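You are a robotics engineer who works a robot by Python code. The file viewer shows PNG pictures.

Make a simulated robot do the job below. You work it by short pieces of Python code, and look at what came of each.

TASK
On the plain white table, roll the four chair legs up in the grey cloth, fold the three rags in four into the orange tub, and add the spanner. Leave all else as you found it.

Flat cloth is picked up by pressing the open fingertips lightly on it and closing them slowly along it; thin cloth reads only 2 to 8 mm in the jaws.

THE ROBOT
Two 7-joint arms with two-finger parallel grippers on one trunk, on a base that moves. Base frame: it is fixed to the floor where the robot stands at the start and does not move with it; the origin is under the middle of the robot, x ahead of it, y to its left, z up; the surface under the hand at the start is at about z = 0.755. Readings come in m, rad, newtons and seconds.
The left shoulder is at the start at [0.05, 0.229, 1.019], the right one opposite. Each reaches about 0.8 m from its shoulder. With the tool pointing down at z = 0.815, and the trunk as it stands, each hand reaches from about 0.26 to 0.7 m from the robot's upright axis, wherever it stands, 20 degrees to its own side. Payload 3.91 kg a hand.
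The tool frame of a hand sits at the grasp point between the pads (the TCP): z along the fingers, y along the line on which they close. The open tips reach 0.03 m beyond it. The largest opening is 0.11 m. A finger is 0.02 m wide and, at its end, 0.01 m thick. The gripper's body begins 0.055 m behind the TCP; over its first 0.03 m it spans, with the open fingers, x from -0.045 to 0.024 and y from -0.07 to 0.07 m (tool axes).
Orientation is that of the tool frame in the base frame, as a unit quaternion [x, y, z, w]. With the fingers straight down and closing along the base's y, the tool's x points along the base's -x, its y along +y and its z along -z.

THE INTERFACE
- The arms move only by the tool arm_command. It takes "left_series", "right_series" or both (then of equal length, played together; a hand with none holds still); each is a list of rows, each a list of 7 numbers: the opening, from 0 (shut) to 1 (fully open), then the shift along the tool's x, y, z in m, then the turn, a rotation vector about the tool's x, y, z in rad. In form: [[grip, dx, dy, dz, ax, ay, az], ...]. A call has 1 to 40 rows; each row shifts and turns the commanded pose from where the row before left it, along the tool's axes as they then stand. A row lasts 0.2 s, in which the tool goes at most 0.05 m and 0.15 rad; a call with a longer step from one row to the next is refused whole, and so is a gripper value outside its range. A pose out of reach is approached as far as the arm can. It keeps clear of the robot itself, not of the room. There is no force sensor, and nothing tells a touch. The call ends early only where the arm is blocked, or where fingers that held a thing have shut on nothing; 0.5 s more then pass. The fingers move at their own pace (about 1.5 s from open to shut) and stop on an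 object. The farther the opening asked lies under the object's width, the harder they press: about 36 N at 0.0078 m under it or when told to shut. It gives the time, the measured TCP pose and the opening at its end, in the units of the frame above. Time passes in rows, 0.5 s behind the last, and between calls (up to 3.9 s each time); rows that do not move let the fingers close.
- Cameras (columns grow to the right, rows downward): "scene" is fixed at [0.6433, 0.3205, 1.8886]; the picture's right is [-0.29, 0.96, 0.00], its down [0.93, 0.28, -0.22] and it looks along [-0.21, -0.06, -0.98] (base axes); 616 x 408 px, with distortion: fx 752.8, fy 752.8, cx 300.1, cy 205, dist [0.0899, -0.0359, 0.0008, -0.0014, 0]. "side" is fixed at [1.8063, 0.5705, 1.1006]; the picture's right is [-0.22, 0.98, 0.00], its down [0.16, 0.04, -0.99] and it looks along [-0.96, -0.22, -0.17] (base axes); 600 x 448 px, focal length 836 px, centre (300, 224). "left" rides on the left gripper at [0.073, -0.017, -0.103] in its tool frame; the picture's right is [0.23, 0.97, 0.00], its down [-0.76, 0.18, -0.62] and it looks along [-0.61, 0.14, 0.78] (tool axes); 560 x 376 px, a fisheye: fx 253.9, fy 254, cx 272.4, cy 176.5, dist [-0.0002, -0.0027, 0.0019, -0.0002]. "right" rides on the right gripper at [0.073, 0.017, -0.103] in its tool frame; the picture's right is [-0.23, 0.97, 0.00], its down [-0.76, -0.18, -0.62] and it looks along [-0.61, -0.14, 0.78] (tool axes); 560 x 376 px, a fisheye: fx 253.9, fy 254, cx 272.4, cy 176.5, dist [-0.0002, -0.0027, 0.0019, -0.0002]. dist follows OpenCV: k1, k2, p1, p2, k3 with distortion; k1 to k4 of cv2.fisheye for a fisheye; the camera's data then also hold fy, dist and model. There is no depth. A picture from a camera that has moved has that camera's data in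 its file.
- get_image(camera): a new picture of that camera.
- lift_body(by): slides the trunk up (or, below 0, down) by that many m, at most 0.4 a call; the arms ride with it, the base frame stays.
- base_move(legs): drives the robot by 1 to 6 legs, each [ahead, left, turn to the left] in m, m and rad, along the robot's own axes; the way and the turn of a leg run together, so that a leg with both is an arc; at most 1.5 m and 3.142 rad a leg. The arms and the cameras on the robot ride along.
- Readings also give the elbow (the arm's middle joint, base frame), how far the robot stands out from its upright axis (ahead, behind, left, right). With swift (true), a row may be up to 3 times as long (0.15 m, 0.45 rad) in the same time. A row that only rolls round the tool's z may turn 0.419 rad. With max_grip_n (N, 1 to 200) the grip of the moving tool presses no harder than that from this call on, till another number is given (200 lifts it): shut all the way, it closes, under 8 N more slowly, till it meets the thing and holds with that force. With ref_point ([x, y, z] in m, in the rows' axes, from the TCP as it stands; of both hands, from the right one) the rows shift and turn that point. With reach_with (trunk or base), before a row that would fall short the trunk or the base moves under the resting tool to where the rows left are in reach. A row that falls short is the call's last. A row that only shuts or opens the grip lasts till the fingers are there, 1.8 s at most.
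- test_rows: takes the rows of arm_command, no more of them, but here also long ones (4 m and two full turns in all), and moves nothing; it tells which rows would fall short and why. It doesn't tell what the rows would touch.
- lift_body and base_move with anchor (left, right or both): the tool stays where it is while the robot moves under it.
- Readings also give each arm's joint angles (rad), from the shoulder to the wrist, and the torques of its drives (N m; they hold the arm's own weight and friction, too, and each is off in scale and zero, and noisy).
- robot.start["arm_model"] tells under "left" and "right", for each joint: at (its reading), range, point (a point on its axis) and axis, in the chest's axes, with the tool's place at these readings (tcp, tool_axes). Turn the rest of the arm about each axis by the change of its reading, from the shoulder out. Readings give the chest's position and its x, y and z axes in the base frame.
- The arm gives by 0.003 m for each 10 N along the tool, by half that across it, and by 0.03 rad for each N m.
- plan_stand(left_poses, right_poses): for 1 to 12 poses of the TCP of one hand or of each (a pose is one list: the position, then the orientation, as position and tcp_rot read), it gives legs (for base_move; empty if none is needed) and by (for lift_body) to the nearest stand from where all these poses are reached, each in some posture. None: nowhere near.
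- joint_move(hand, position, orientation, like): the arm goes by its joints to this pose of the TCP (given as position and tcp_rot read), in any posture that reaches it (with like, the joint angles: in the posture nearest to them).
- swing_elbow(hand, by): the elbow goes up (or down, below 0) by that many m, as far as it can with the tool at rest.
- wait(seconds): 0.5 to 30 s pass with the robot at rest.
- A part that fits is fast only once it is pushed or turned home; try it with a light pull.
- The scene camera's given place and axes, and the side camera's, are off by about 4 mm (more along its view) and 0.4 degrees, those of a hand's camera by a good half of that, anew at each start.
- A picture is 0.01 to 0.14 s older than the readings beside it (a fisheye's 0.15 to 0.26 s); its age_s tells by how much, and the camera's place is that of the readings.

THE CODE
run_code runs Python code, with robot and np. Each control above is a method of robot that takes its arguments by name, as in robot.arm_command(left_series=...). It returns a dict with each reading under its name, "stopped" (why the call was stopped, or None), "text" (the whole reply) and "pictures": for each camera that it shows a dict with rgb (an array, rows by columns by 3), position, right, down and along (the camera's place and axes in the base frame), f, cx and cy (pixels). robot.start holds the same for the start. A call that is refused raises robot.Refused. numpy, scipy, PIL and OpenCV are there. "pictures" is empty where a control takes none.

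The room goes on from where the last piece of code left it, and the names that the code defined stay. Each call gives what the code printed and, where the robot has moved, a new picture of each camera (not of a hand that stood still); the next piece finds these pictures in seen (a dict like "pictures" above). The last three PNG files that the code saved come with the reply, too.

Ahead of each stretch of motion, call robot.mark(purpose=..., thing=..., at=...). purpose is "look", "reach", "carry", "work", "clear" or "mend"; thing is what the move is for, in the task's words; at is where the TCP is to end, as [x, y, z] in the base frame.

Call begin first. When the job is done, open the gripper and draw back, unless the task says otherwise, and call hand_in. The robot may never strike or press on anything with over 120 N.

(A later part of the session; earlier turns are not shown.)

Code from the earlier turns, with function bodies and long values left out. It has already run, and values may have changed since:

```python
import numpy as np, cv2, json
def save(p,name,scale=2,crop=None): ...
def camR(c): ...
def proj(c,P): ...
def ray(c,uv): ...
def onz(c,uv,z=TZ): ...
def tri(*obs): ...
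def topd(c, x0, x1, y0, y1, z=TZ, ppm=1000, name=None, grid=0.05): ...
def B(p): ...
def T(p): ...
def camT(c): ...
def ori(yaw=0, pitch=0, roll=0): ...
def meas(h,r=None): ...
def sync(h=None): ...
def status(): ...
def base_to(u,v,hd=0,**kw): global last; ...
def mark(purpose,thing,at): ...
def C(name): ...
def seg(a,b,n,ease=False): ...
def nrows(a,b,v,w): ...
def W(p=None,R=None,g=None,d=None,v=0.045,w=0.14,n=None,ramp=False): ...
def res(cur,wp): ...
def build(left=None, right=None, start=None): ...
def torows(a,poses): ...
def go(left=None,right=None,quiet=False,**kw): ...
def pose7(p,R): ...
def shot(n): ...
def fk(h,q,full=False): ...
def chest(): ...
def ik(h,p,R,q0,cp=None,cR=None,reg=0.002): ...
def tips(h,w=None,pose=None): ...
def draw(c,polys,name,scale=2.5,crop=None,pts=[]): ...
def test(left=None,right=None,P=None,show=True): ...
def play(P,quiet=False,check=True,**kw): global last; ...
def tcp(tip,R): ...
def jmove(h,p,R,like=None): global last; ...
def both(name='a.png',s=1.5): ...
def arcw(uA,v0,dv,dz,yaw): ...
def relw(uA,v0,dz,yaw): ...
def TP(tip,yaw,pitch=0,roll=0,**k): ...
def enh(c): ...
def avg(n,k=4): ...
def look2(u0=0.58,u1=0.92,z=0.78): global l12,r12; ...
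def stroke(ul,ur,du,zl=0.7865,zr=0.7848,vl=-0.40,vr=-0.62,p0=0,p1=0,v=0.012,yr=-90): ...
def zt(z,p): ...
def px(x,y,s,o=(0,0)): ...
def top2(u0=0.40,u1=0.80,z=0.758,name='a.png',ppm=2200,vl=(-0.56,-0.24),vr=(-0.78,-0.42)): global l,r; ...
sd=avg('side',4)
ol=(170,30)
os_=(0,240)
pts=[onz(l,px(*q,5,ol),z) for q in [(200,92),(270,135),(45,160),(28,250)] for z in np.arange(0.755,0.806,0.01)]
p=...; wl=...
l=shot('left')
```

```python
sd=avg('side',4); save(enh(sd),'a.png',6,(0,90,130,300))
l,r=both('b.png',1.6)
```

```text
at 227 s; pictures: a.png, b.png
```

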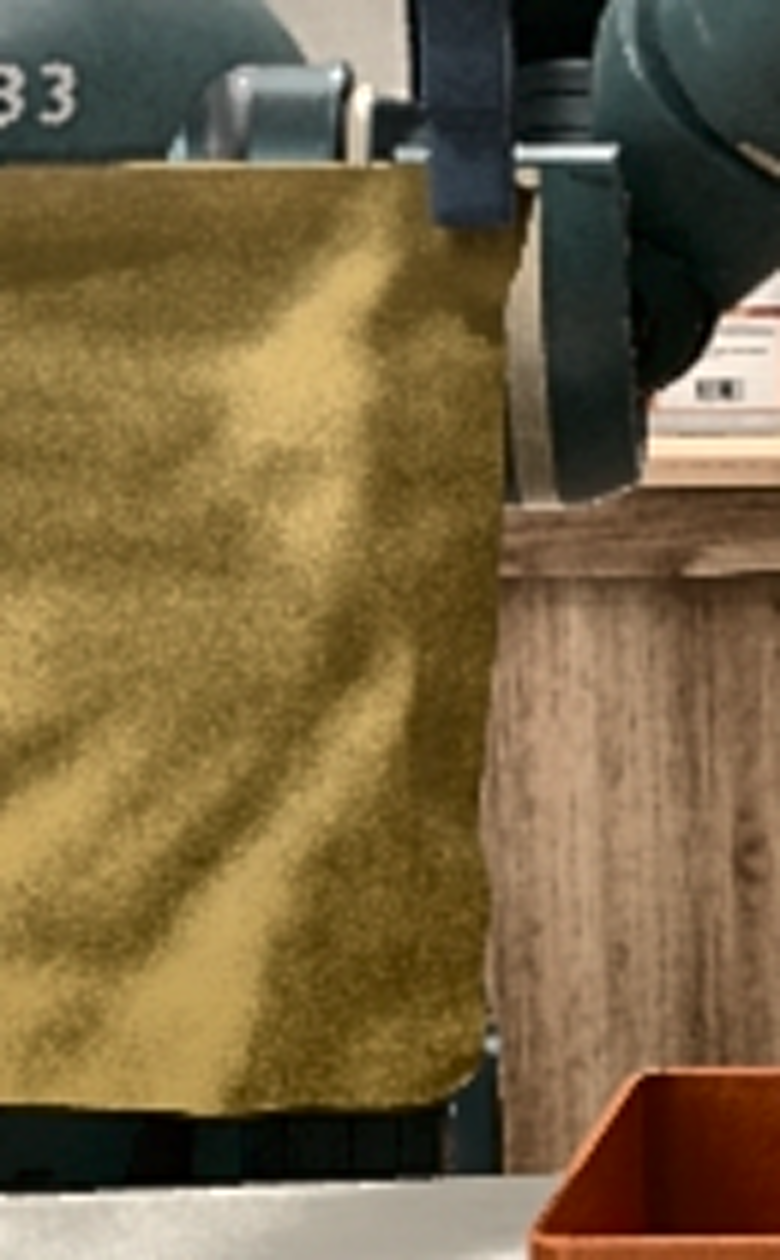

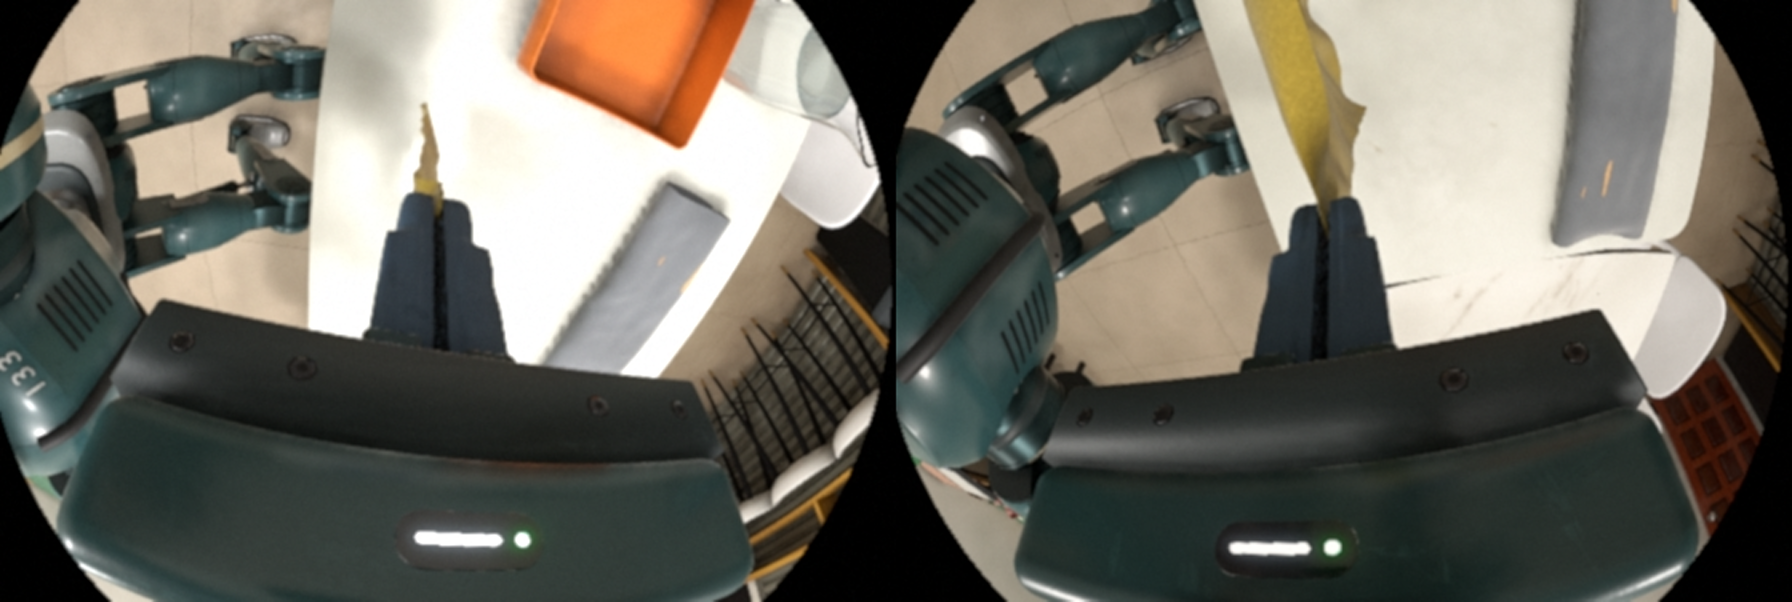

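```python
mark('work','yellow rag',[0.50,-0.40,0.85])
def pair(u,z,p=0,vl=-0.40,vr=-0.626,**k): return TP([u,vl,z],-90,p,**k),TP([u,vr,z],-90,p,**k)
def gop(seq,**kw):
    return go([s[0] for s in seq],[s[1] for s in seq],**kw)
gop([pair(0.68,1.03,vl=-0.385,vr=-0.611,v=0.04),pair(0.725,1.012,v=0.02),pair(0.715,0.99,v=0.015),pair(0.62,0.905,3,v=0.025),pair(0.50,0.815,8,v=0.025)])
top2(0.42,0.78,vl=(-0.60,-0.30),vr=(-0.74,-0.50),ppm=2600)
l,r=both('b.png',1.6)
```

```text
23 rows: left hand would fall short: row 8 (row 8: the arm is stretched; short by 0.007 m and 0.0 rad; another posture of the arm reaches the last pose; with reach_with the robot looks for a place from which the rows are in reach)
right hand would fall short: row 8 (row 8: joint 4 at its end (1 is at the shoulder); short by 0.005 m and 0.0 rad; another posture of the arm reaches the last pose; with reach_with the robot looks for a place from which the rows are in reach)
Traceback (most recent call last):
  File "code95", line 5, in <module>
    gop([pair(0.68,1.03,vl=-0.385,vr=-0.611,v=0.04),pair(0.725,1.012,v=0.02),pair(0.715,0.99,v=0.015),pair(0.62,0.905,3,v=0.025),pair(0.50,0.815,8,v=0.025)])
    ~~~^^^^^^^^^^^^^^^^^^^^^^^^^^^^^^^^^^^^^^^^^^^^^^^^^^^^^^^^^^^^^^^^^^^^^^^^^^^^^^^^^^^^^^^^^^^^^^^^^^^^^^^^^^^^^^^^^^^^^^^^^^^^^^^^^^^^^^^^^^^^^^^^^^^^^^
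  File "code95", line 4, in gop
    return go([s[0] for s in seq],[s[1] for s in seq],**kw)
  File "code6", line 58, in go
    def go(left=None,right=None,quiet=False,**kw): return play(build(left,right),quiet,**kw)
                                                          ~~~~^^^^^^^^^^^^^^^^^^^^^^^^^^^^^^
  File "code21", line 14, in play
    if check and not test(P=P,show=False): raise RuntimeError('not in reach; nothing moved')
                                           ^^^^^^^^^^^^^^^^^^^^^^^^^^^^^^^^^^^^^^^^^^^^^^^^^
RuntimeError: not in reach; nothing moved
at 227 s; pictures: scene, side
```

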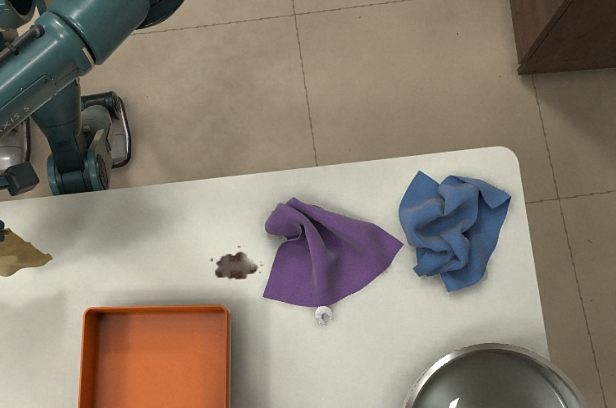

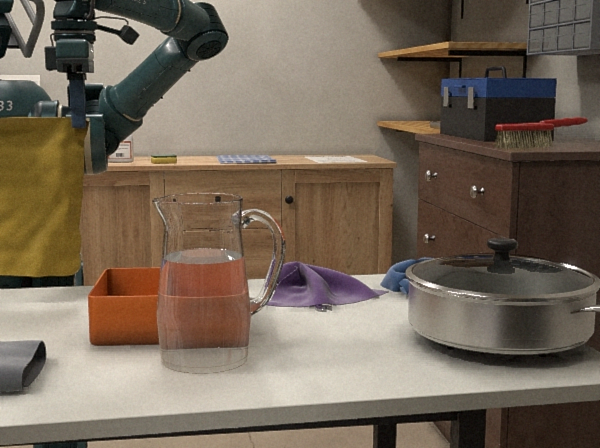

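```python
gop([pair(0.65,1.03,vl=-0.385,vr=-0.611,v=0.04),pair(0.692,1.012,v=0.018),pair(0.685,0.99,v=0.015),pair(0.59,0.905,3,v=0.025),pair(0.475,0.82,8,v=0.025)])
top2(0.42,0.78,vl=(-0.60,-0.30),vr=(-0.74,-0.50),ppm=2600)
l,r=both('b.png',1.6)
```

```text
t 232.0 stopped None robotT [ 0.114 -0.504] hd -0.1 chest z 1.0164 out [0.41, 0.3, 0.42, 0.48]
left [ 0.4707 -0.3993  0.8486] cmd-meas [ 0.1 -0.7  1.1] rot err 0.009 w 0.002 z [ 0.13 -0.   -0.99] y [0.99 0.   0.13] q [ 2.27  0.48 -2.23  2.21  1.8  -1.   -0.08] elb [ 0.38 -0.15  1.19]
right [ 0.4712 -0.6261  0.8496] cmd-meas [-0.4  0.1  0.1] rot err 0.007 w 0.0023 z [ 0.13  0.   -0.99] y [0.99 0.   0.13] q [ 1.87  0.7  -1.81  2.23 -1.55  1.39 -0.06] elb [ 0.4  -0.92  1.09]
at 232 s; pictures: scene, right, left, side, a.png, b.png
```

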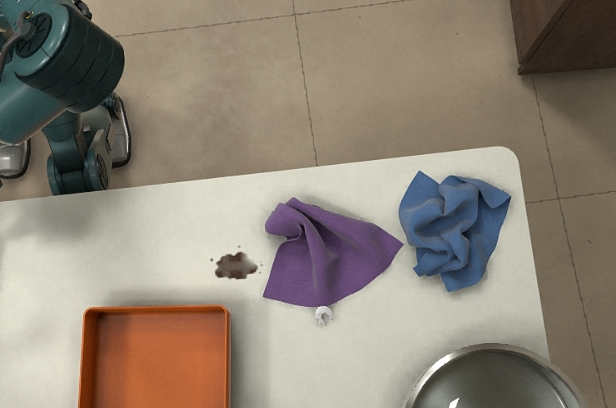

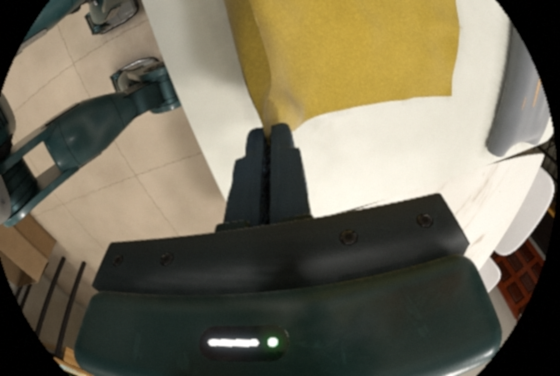

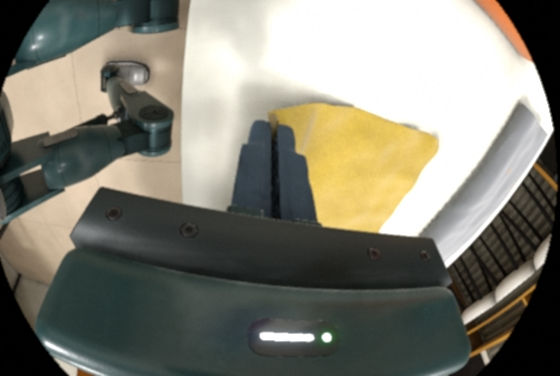

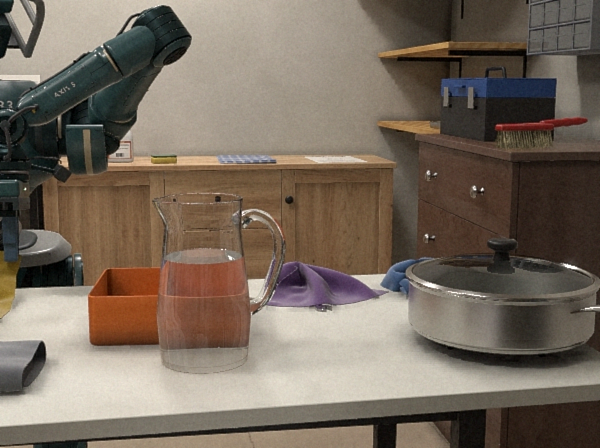

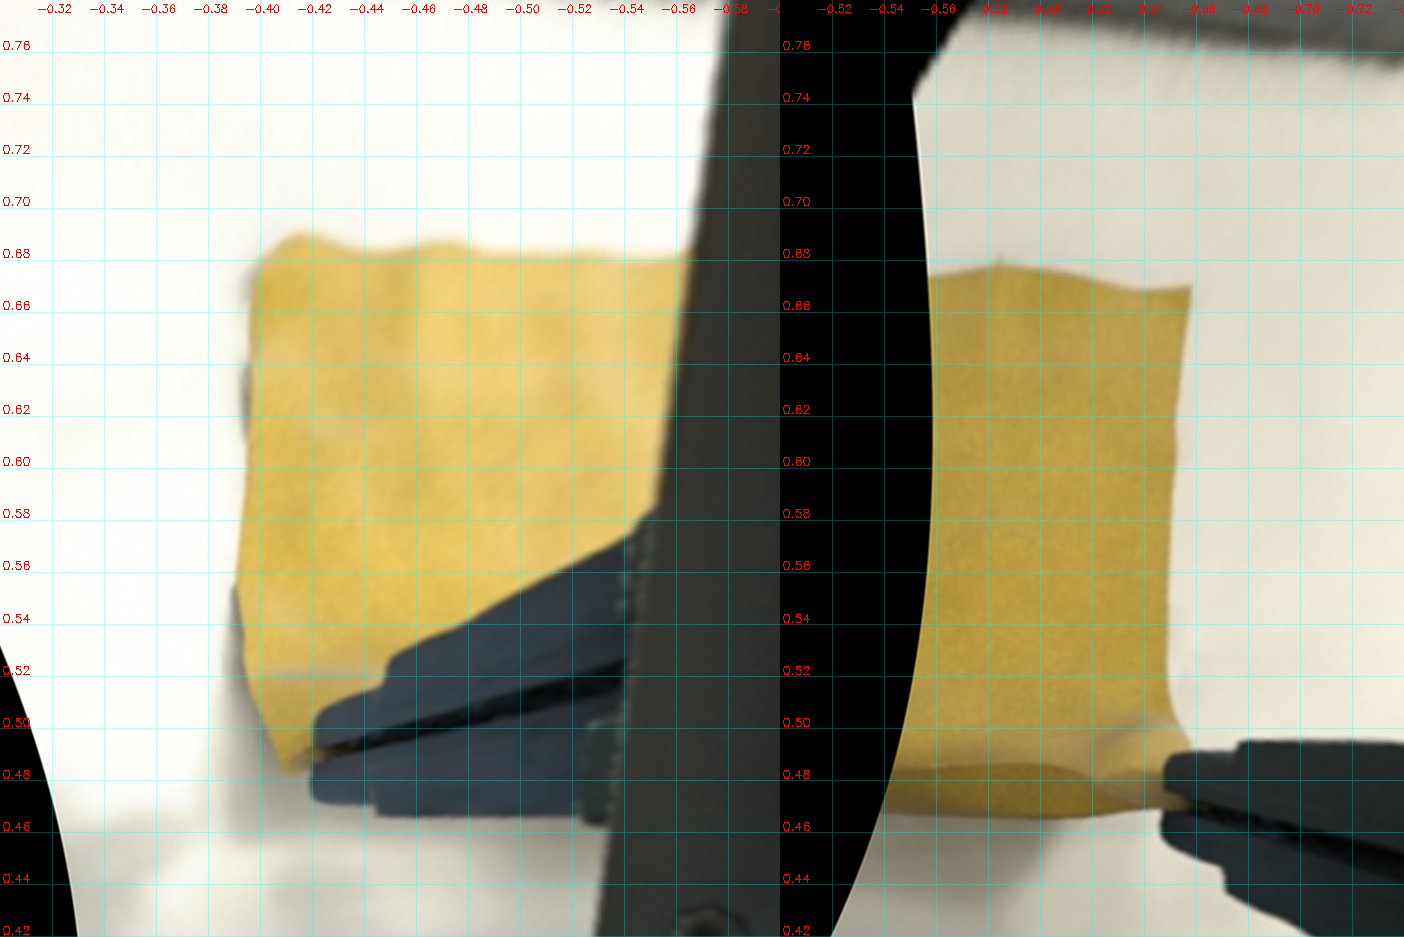

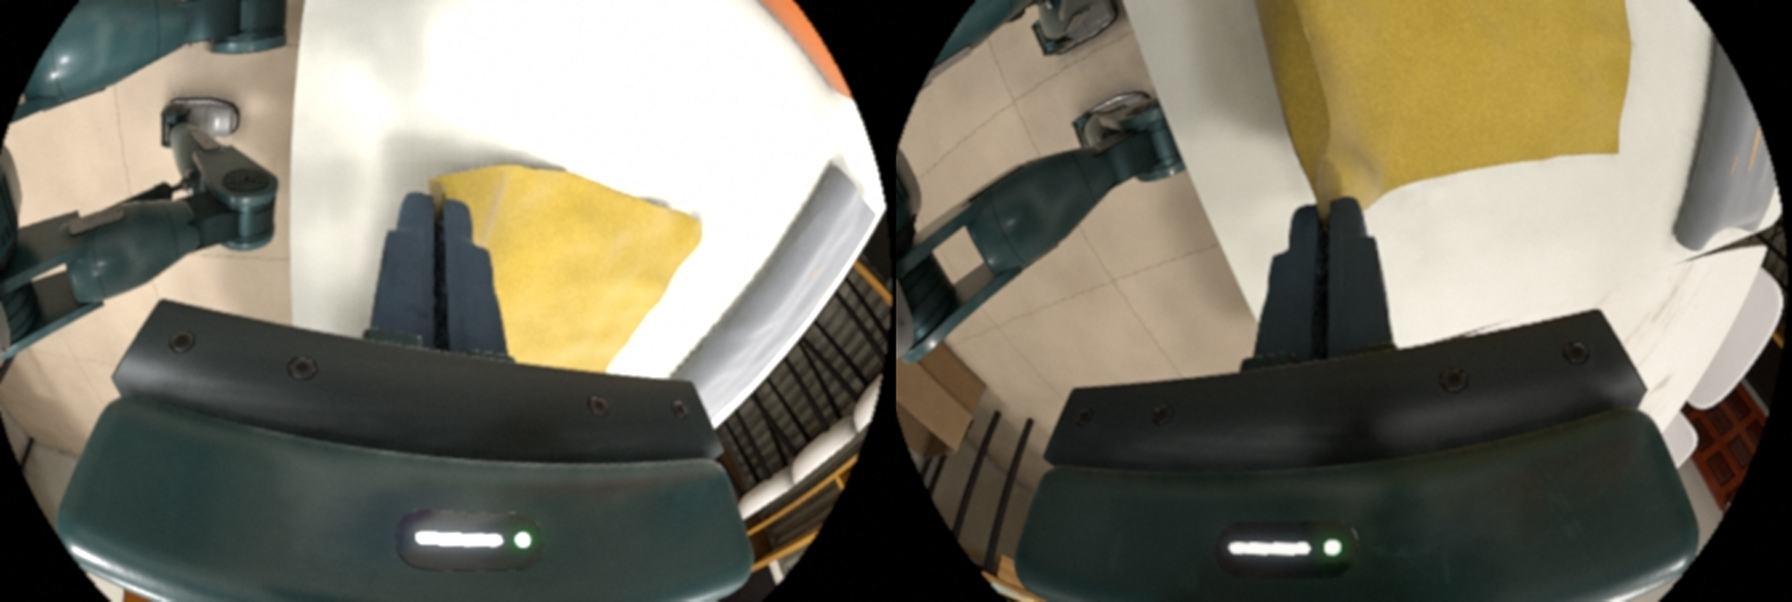

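```python
mark('work','yellow rag',[0.675,-0.409,0.80])
def pr(ul,ur,z,p=0,vl=-0.409,vr=-0.636,**k): return TP([ul,vl,z],-90,p,**k),TP([ur,vr,z],-90,p,**k)
gop([pr(0.52,0.518,0.845,0,-0.403,-0.63,v=0.025),pr(0.58,0.575,0.843,-8,-0.407,-0.634,v=0.025),pr(0.635,0.624,0.808,-15,v=0.022),pr(0.666,0.652,0.771,-20,v=0.015)])
top2(0.50,0.76,vl=(-0.56,-0.32),vr=(-0.74,-0.52),ppm=3200)
l,r=both('b.png',1.6)
```

```text
t 235.3 stopped None robotT [ 0.114 -0.504] hd -0.1 chest z 1.0169 out [0.68, 0.3, 0.3, 0.34]
left [ 0.6757 -0.4084  0.7986] cmd-meas [ 0.6 -0.6  0.6] rot err 0.004 w 0.002 z [-0.34 -0.   -0.94] y [ 0.94 -0.   -0.34] q [ 1.65  0.02 -2.09  0.58  2.22 -1.67 -1.1 ] elb [ 0.47 -0.29  1.03]
right [ 0.6623 -0.6353  0.7985] cmd-meas [-0.  -0.7  0.7] rot err 0.002 w 0.0023 z [-0.34 -0.   -0.94] y [ 0.94 -0.   -0.34] q [ 1.58  0.22 -1.78  0.81 -1.23  1.72 -0.99] elb [ 0.47 -0.78  1.02]
at 235 s; pictures: scene, right, left, side, a.png, b.png
```

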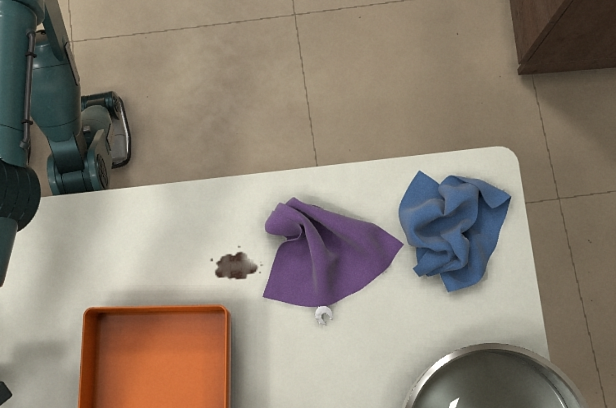

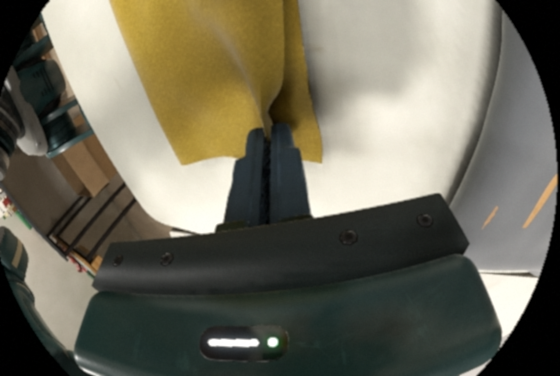

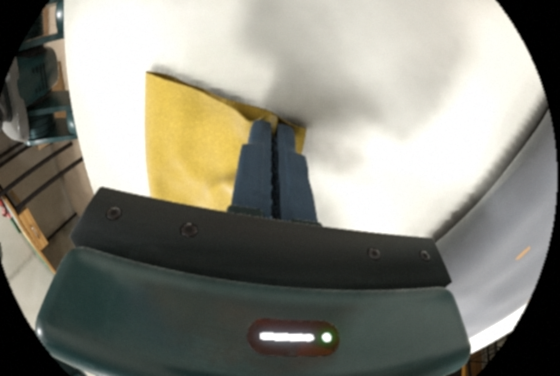

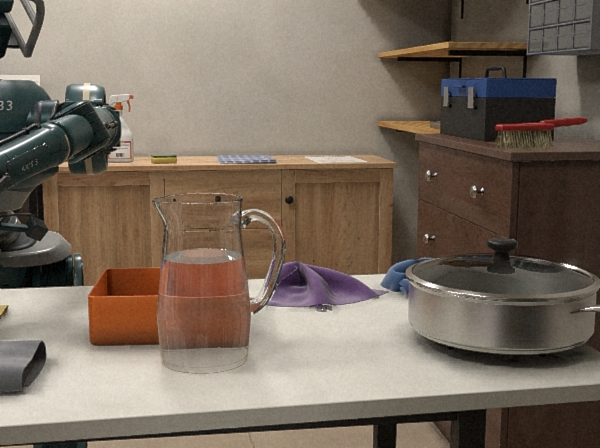

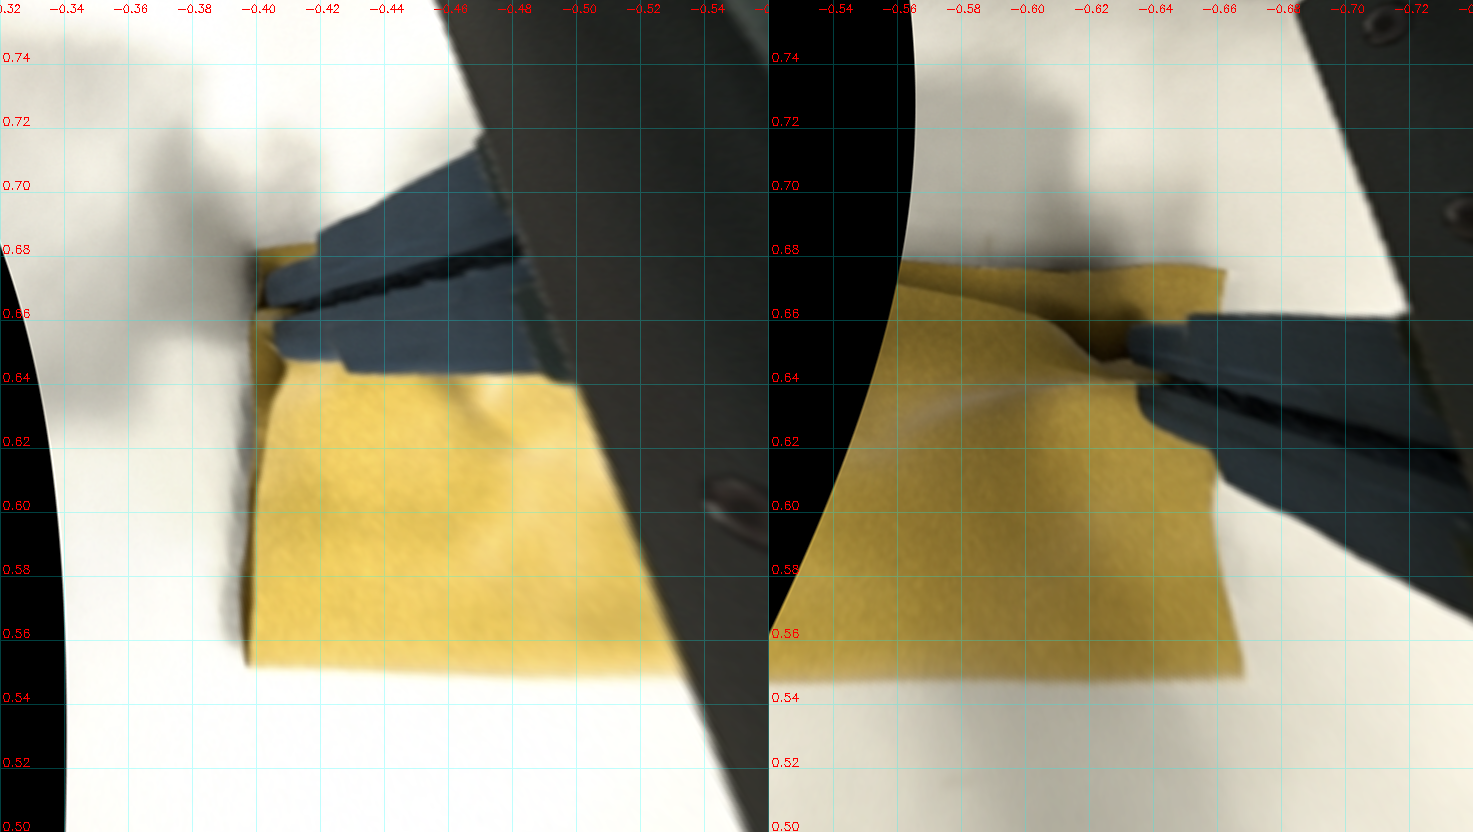

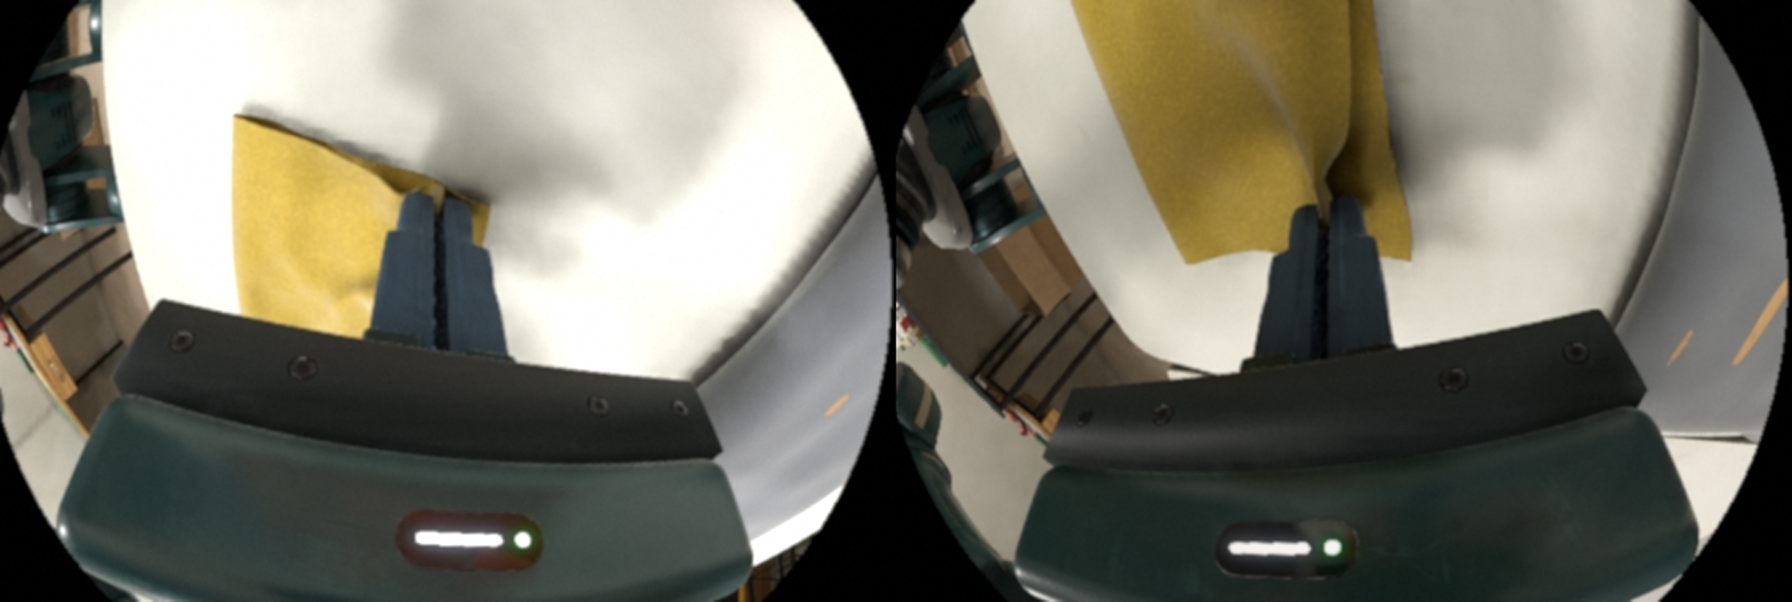

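```python
mark('clear','yellow rag',[0.70,-0.40,0.87])
gop([pr(0.683,0.669,0.7695,-11,g=0.32,n=3,ramp=True),pr(0.712,0.705,0.768,0,v=0.012),pr(0.712,0.71,0.79,0,v=0.025),pr(0.66,0.66,0.85,0,vl=-0.40,vr=-0.66,v=0.04)])
top2(0.50,0.76,vl=(-0.60,-0.34),vr=(-0.74,-0.54),ppm=3200)
l,r=both('b.png',1.6)
```

```text
t 237.8 stopped None robotT [ 0.114 -0.504] hd -0.1 chest z 1.0173 out [0.6, 0.3, 0.37, 0.42]
left [ 0.6601 -0.3993  0.8791] cmd-meas [-0.1 -0.7  0.9] rot err 0.004 w 0.0347 z [ 0. -0. -1.] y [ 1. -0.  0.] q [ 2.    0.29 -2.14  1.26  2.12 -1.32 -0.79] elb [ 0.44 -0.2   1.14]
right [ 0.6612 -0.6593  0.8799] cmd-meas [-1.2 -0.7  0.1] rot err 0.002 w 0.0353 z [-0. -0. -1.] y [ 1.  0. -0.] q [ 1.81  0.48 -1.8   1.31 -1.34  1.52 -0.78] elb [ 0.44 -0.86  1.08]
at 238 s; pictures: scene, right, left, side, a.png, b.png
```

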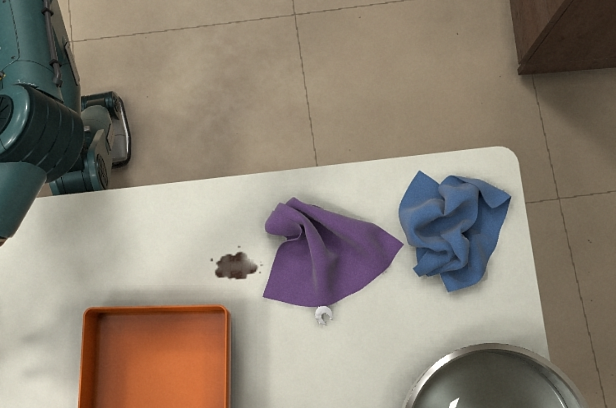

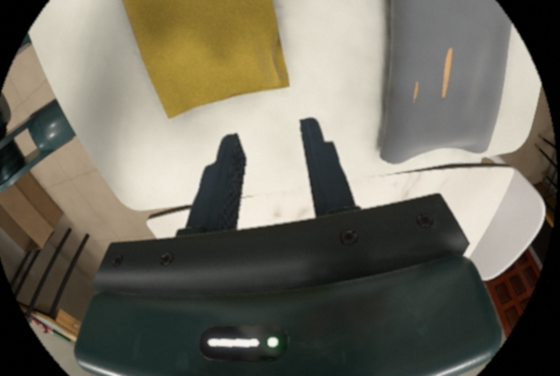

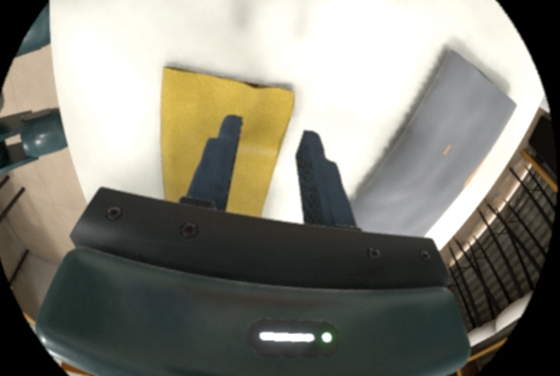

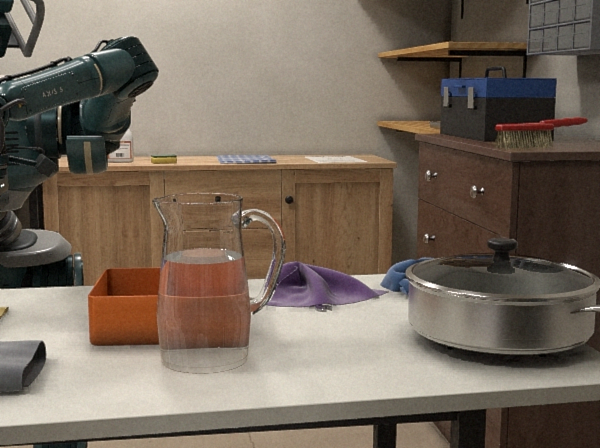

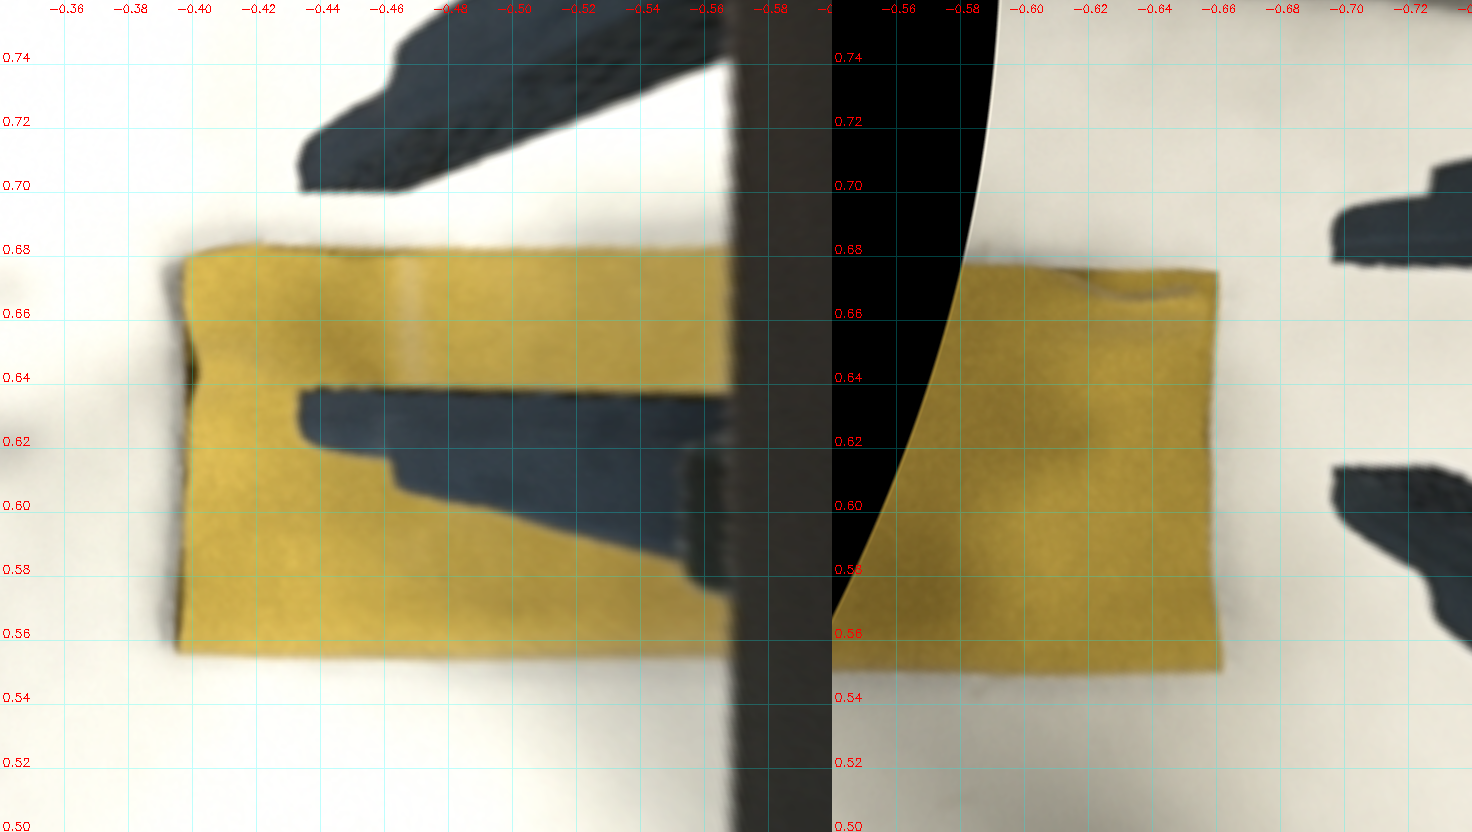

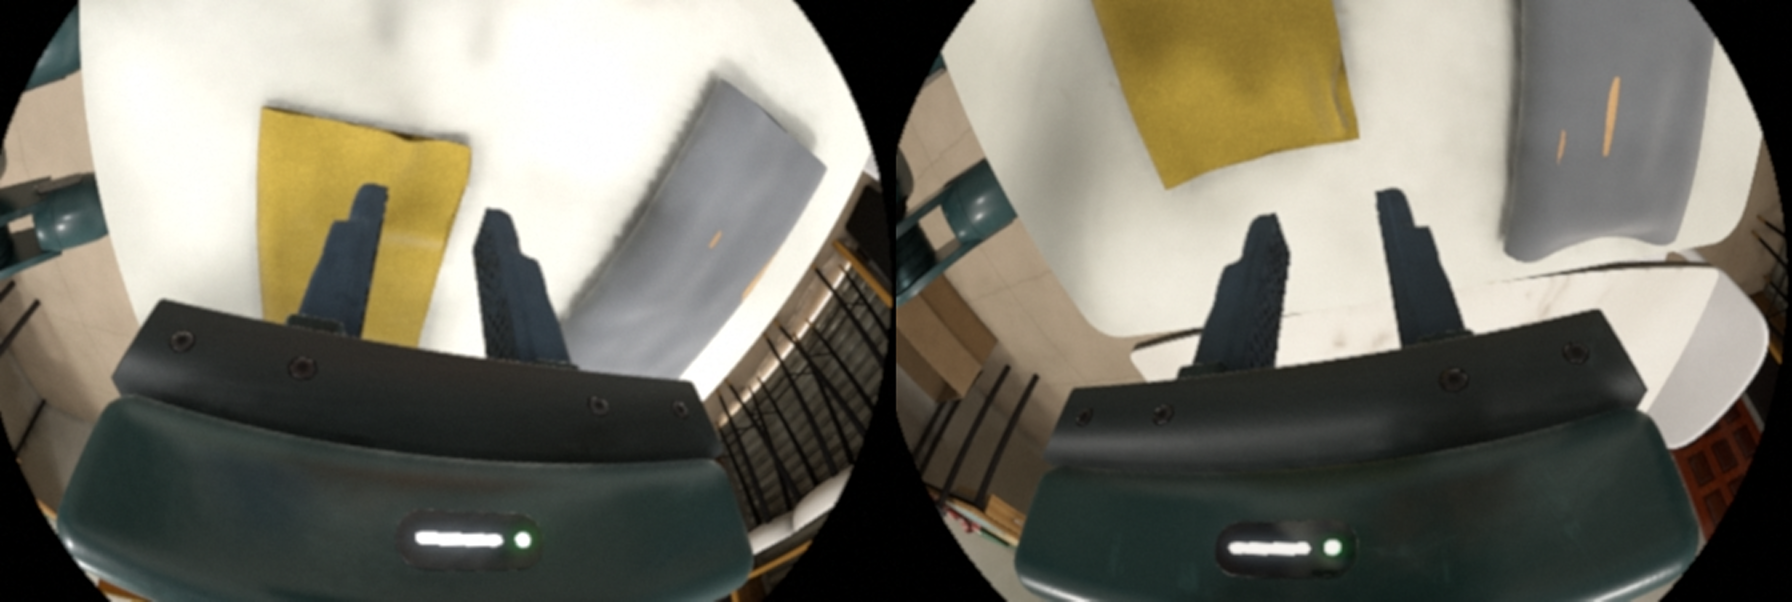

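```python
mark('reach','yellow rag',[0.622,-0.425,0.788])
go([TP([0.63,-0.406,0.80],-15,0,-3,g=0.37,v=0.03),TP([0.622,-0.408,0.768],0,0,-4,v=0.02),TP([0.622,-0.408,0.758],0,0,-4,v=0.005)])
l=shot('left'); save(l,'a.png',4,(130,0,430,230))
```

```text
t 240.8 stopped None robotT [ 0.114 -0.504] hd -0.1 chest z 1.0165 out [0.6, 0.3, 0.39, 0.42]
left [ 0.6223 -0.4053  0.7908] cmd-meas [-0.3 -0.6 -2.9] rot err 0.007 w 0.0409 z [ 0.   -0.07 -1.  ] y [-0.    1.   -0.07] q [ 1.89  0.36 -2.18  1.48  2.   -1.08  0.92] elb [ 0.45 -0.18  1.1 ]
right [ 0.6609 -0.6593  0.8802] cmd-meas [-0.9 -0.7 -0.2] rot err 0.002 w 0.0353 z [-0. -0. -1.] y [ 1.  0. -0.] q [ 1.81  0.48 -1.8   1.3  -1.33  1.52 -0.78] elb [ 0.44 -0.86  1.08]
at 241 s; pictures: scene, left, side, a.png
```

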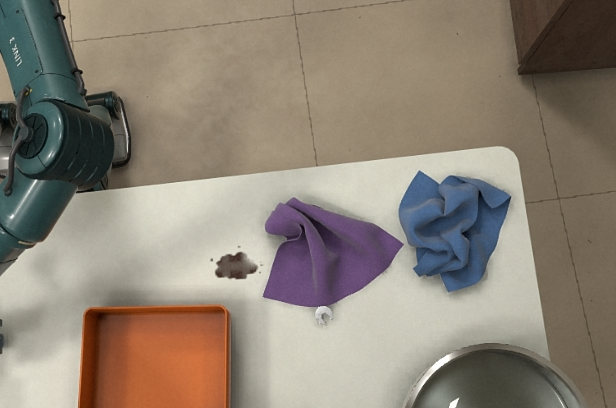

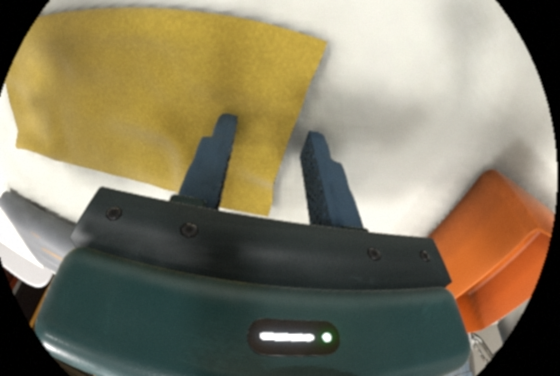

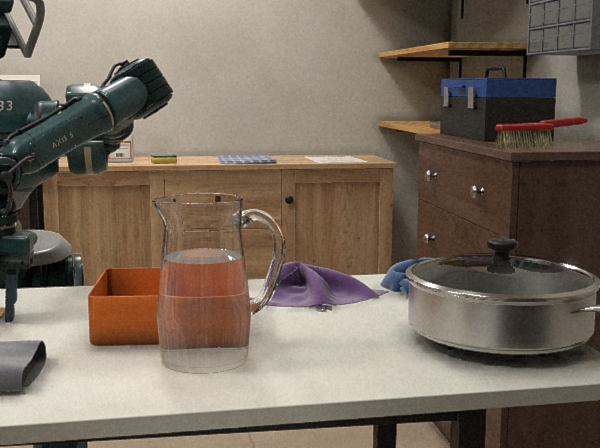

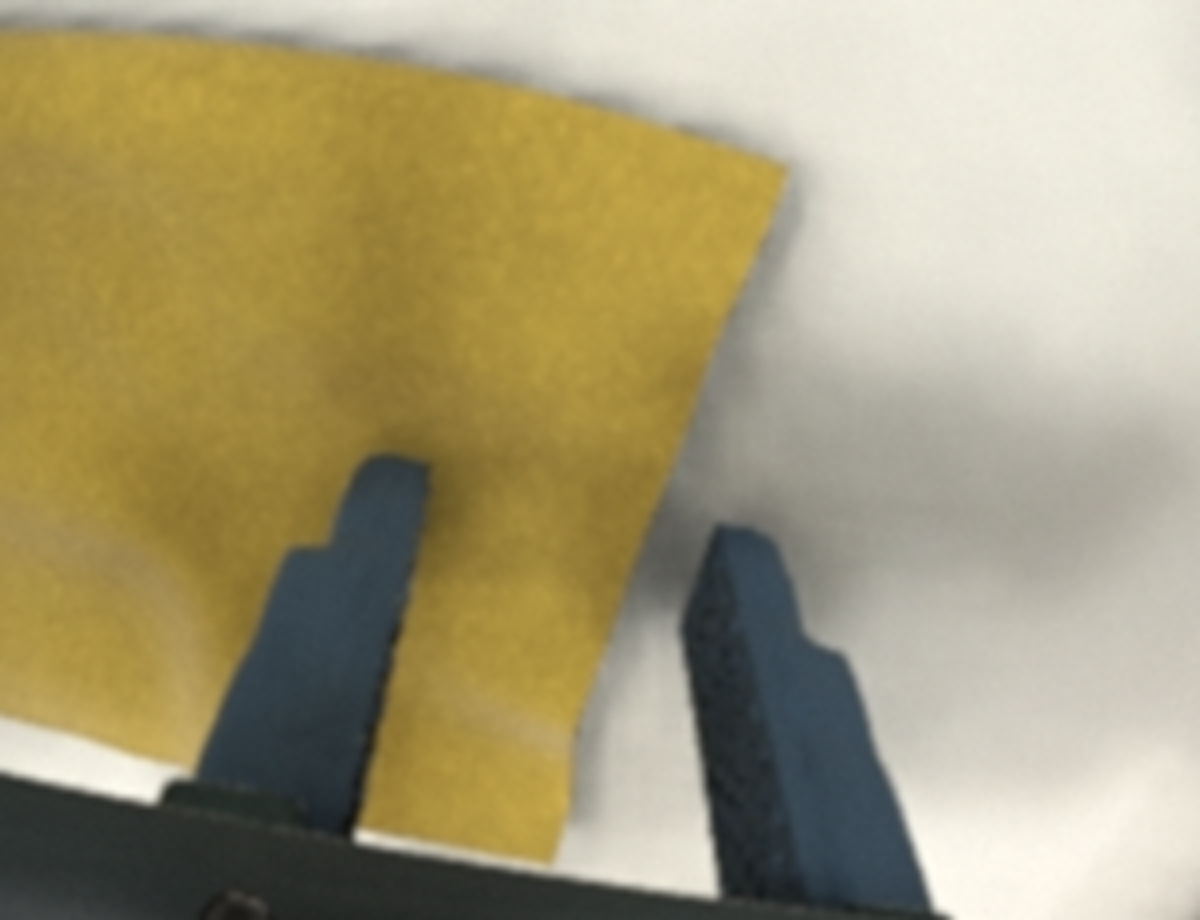

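```python
go([TP([0.622,-0.4255,0.7585],0,0,-7,g=0,n=6,ramp=True),W(n=2)])
l=shot('left'); save(l,'a.png',4,(130,0,430,230))
mark('carry','yellow rag',[0.622,-0.44,0.86])
go([TP([0.622,-0.428,0.78],0,0,-5,v=0.015),TP([0.622,-0.44,0.835],0,0,0,v=0.025)])
l=shot('left'); save(l,'b.png',4,(100,0,430,230))
save(enh(avg('side',4)),'c.png',10,(0,240,80,330))
```

```text
t 242.5 stopped None robotT [ 0.114 -0.504] hd -0.1 chest z 1.0163 out [0.6, 0.3, 0.39, 0.42]
left [ 0.6228 -0.4215  0.7904] cmd-meas [-0.8 -0.3 -2.1] rot err 0.010 w 0.0025 z [ 0.   -0.12 -0.99] y [-0.01  0.99 -0.12] q [ 1.87  0.36 -2.15  1.47  2.   -1.05  0.93] elb [ 0.45 -0.18  1.09]
right [ 0.661  -0.6592  0.8799] cmd-meas [-1.  -0.8  0.1] rot err 0.004 w 0.0353 z [-0. -0. -1.] y [ 1.  0. -0.] q [ 1.81  0.48 -1.8   1.3  -1.33  1.52 -0.78] elb [ 0.44 -0.86  1.08]
t 244.0 stopped None robotT [ 0.114 -0.504] hd -0.1 chest z 1.0172 out [0.61, 0.3, 0.36, 0.42]
left [ 0.6219 -0.4393  0.8651] cmd-meas [ 0.1 -0.7 -0.1] rot err 0.003 w 0.0025 z [-0. -0. -1.] y [-0.  1. -0.] q [ 2.    0.26 -2.1   1.41  2.07 -1.26  0.96] elb [ 0.44 -0.21  1.14]
right [ 0.6613 -0.6592  0.8795] cmd-meas [-1.3 -0.8  0.5] rot err 0.004 w 0.0353 z [-0. -0. -1.] y [ 1.  0. -0.] q [ 1.81  0.48 -1.8   1.3  -1.33  1.52 -0.78] elb [ 0.44 -0.86  1.08]
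at 244 s; pictures: scene, left, side, a.png, b.png, c.png
```

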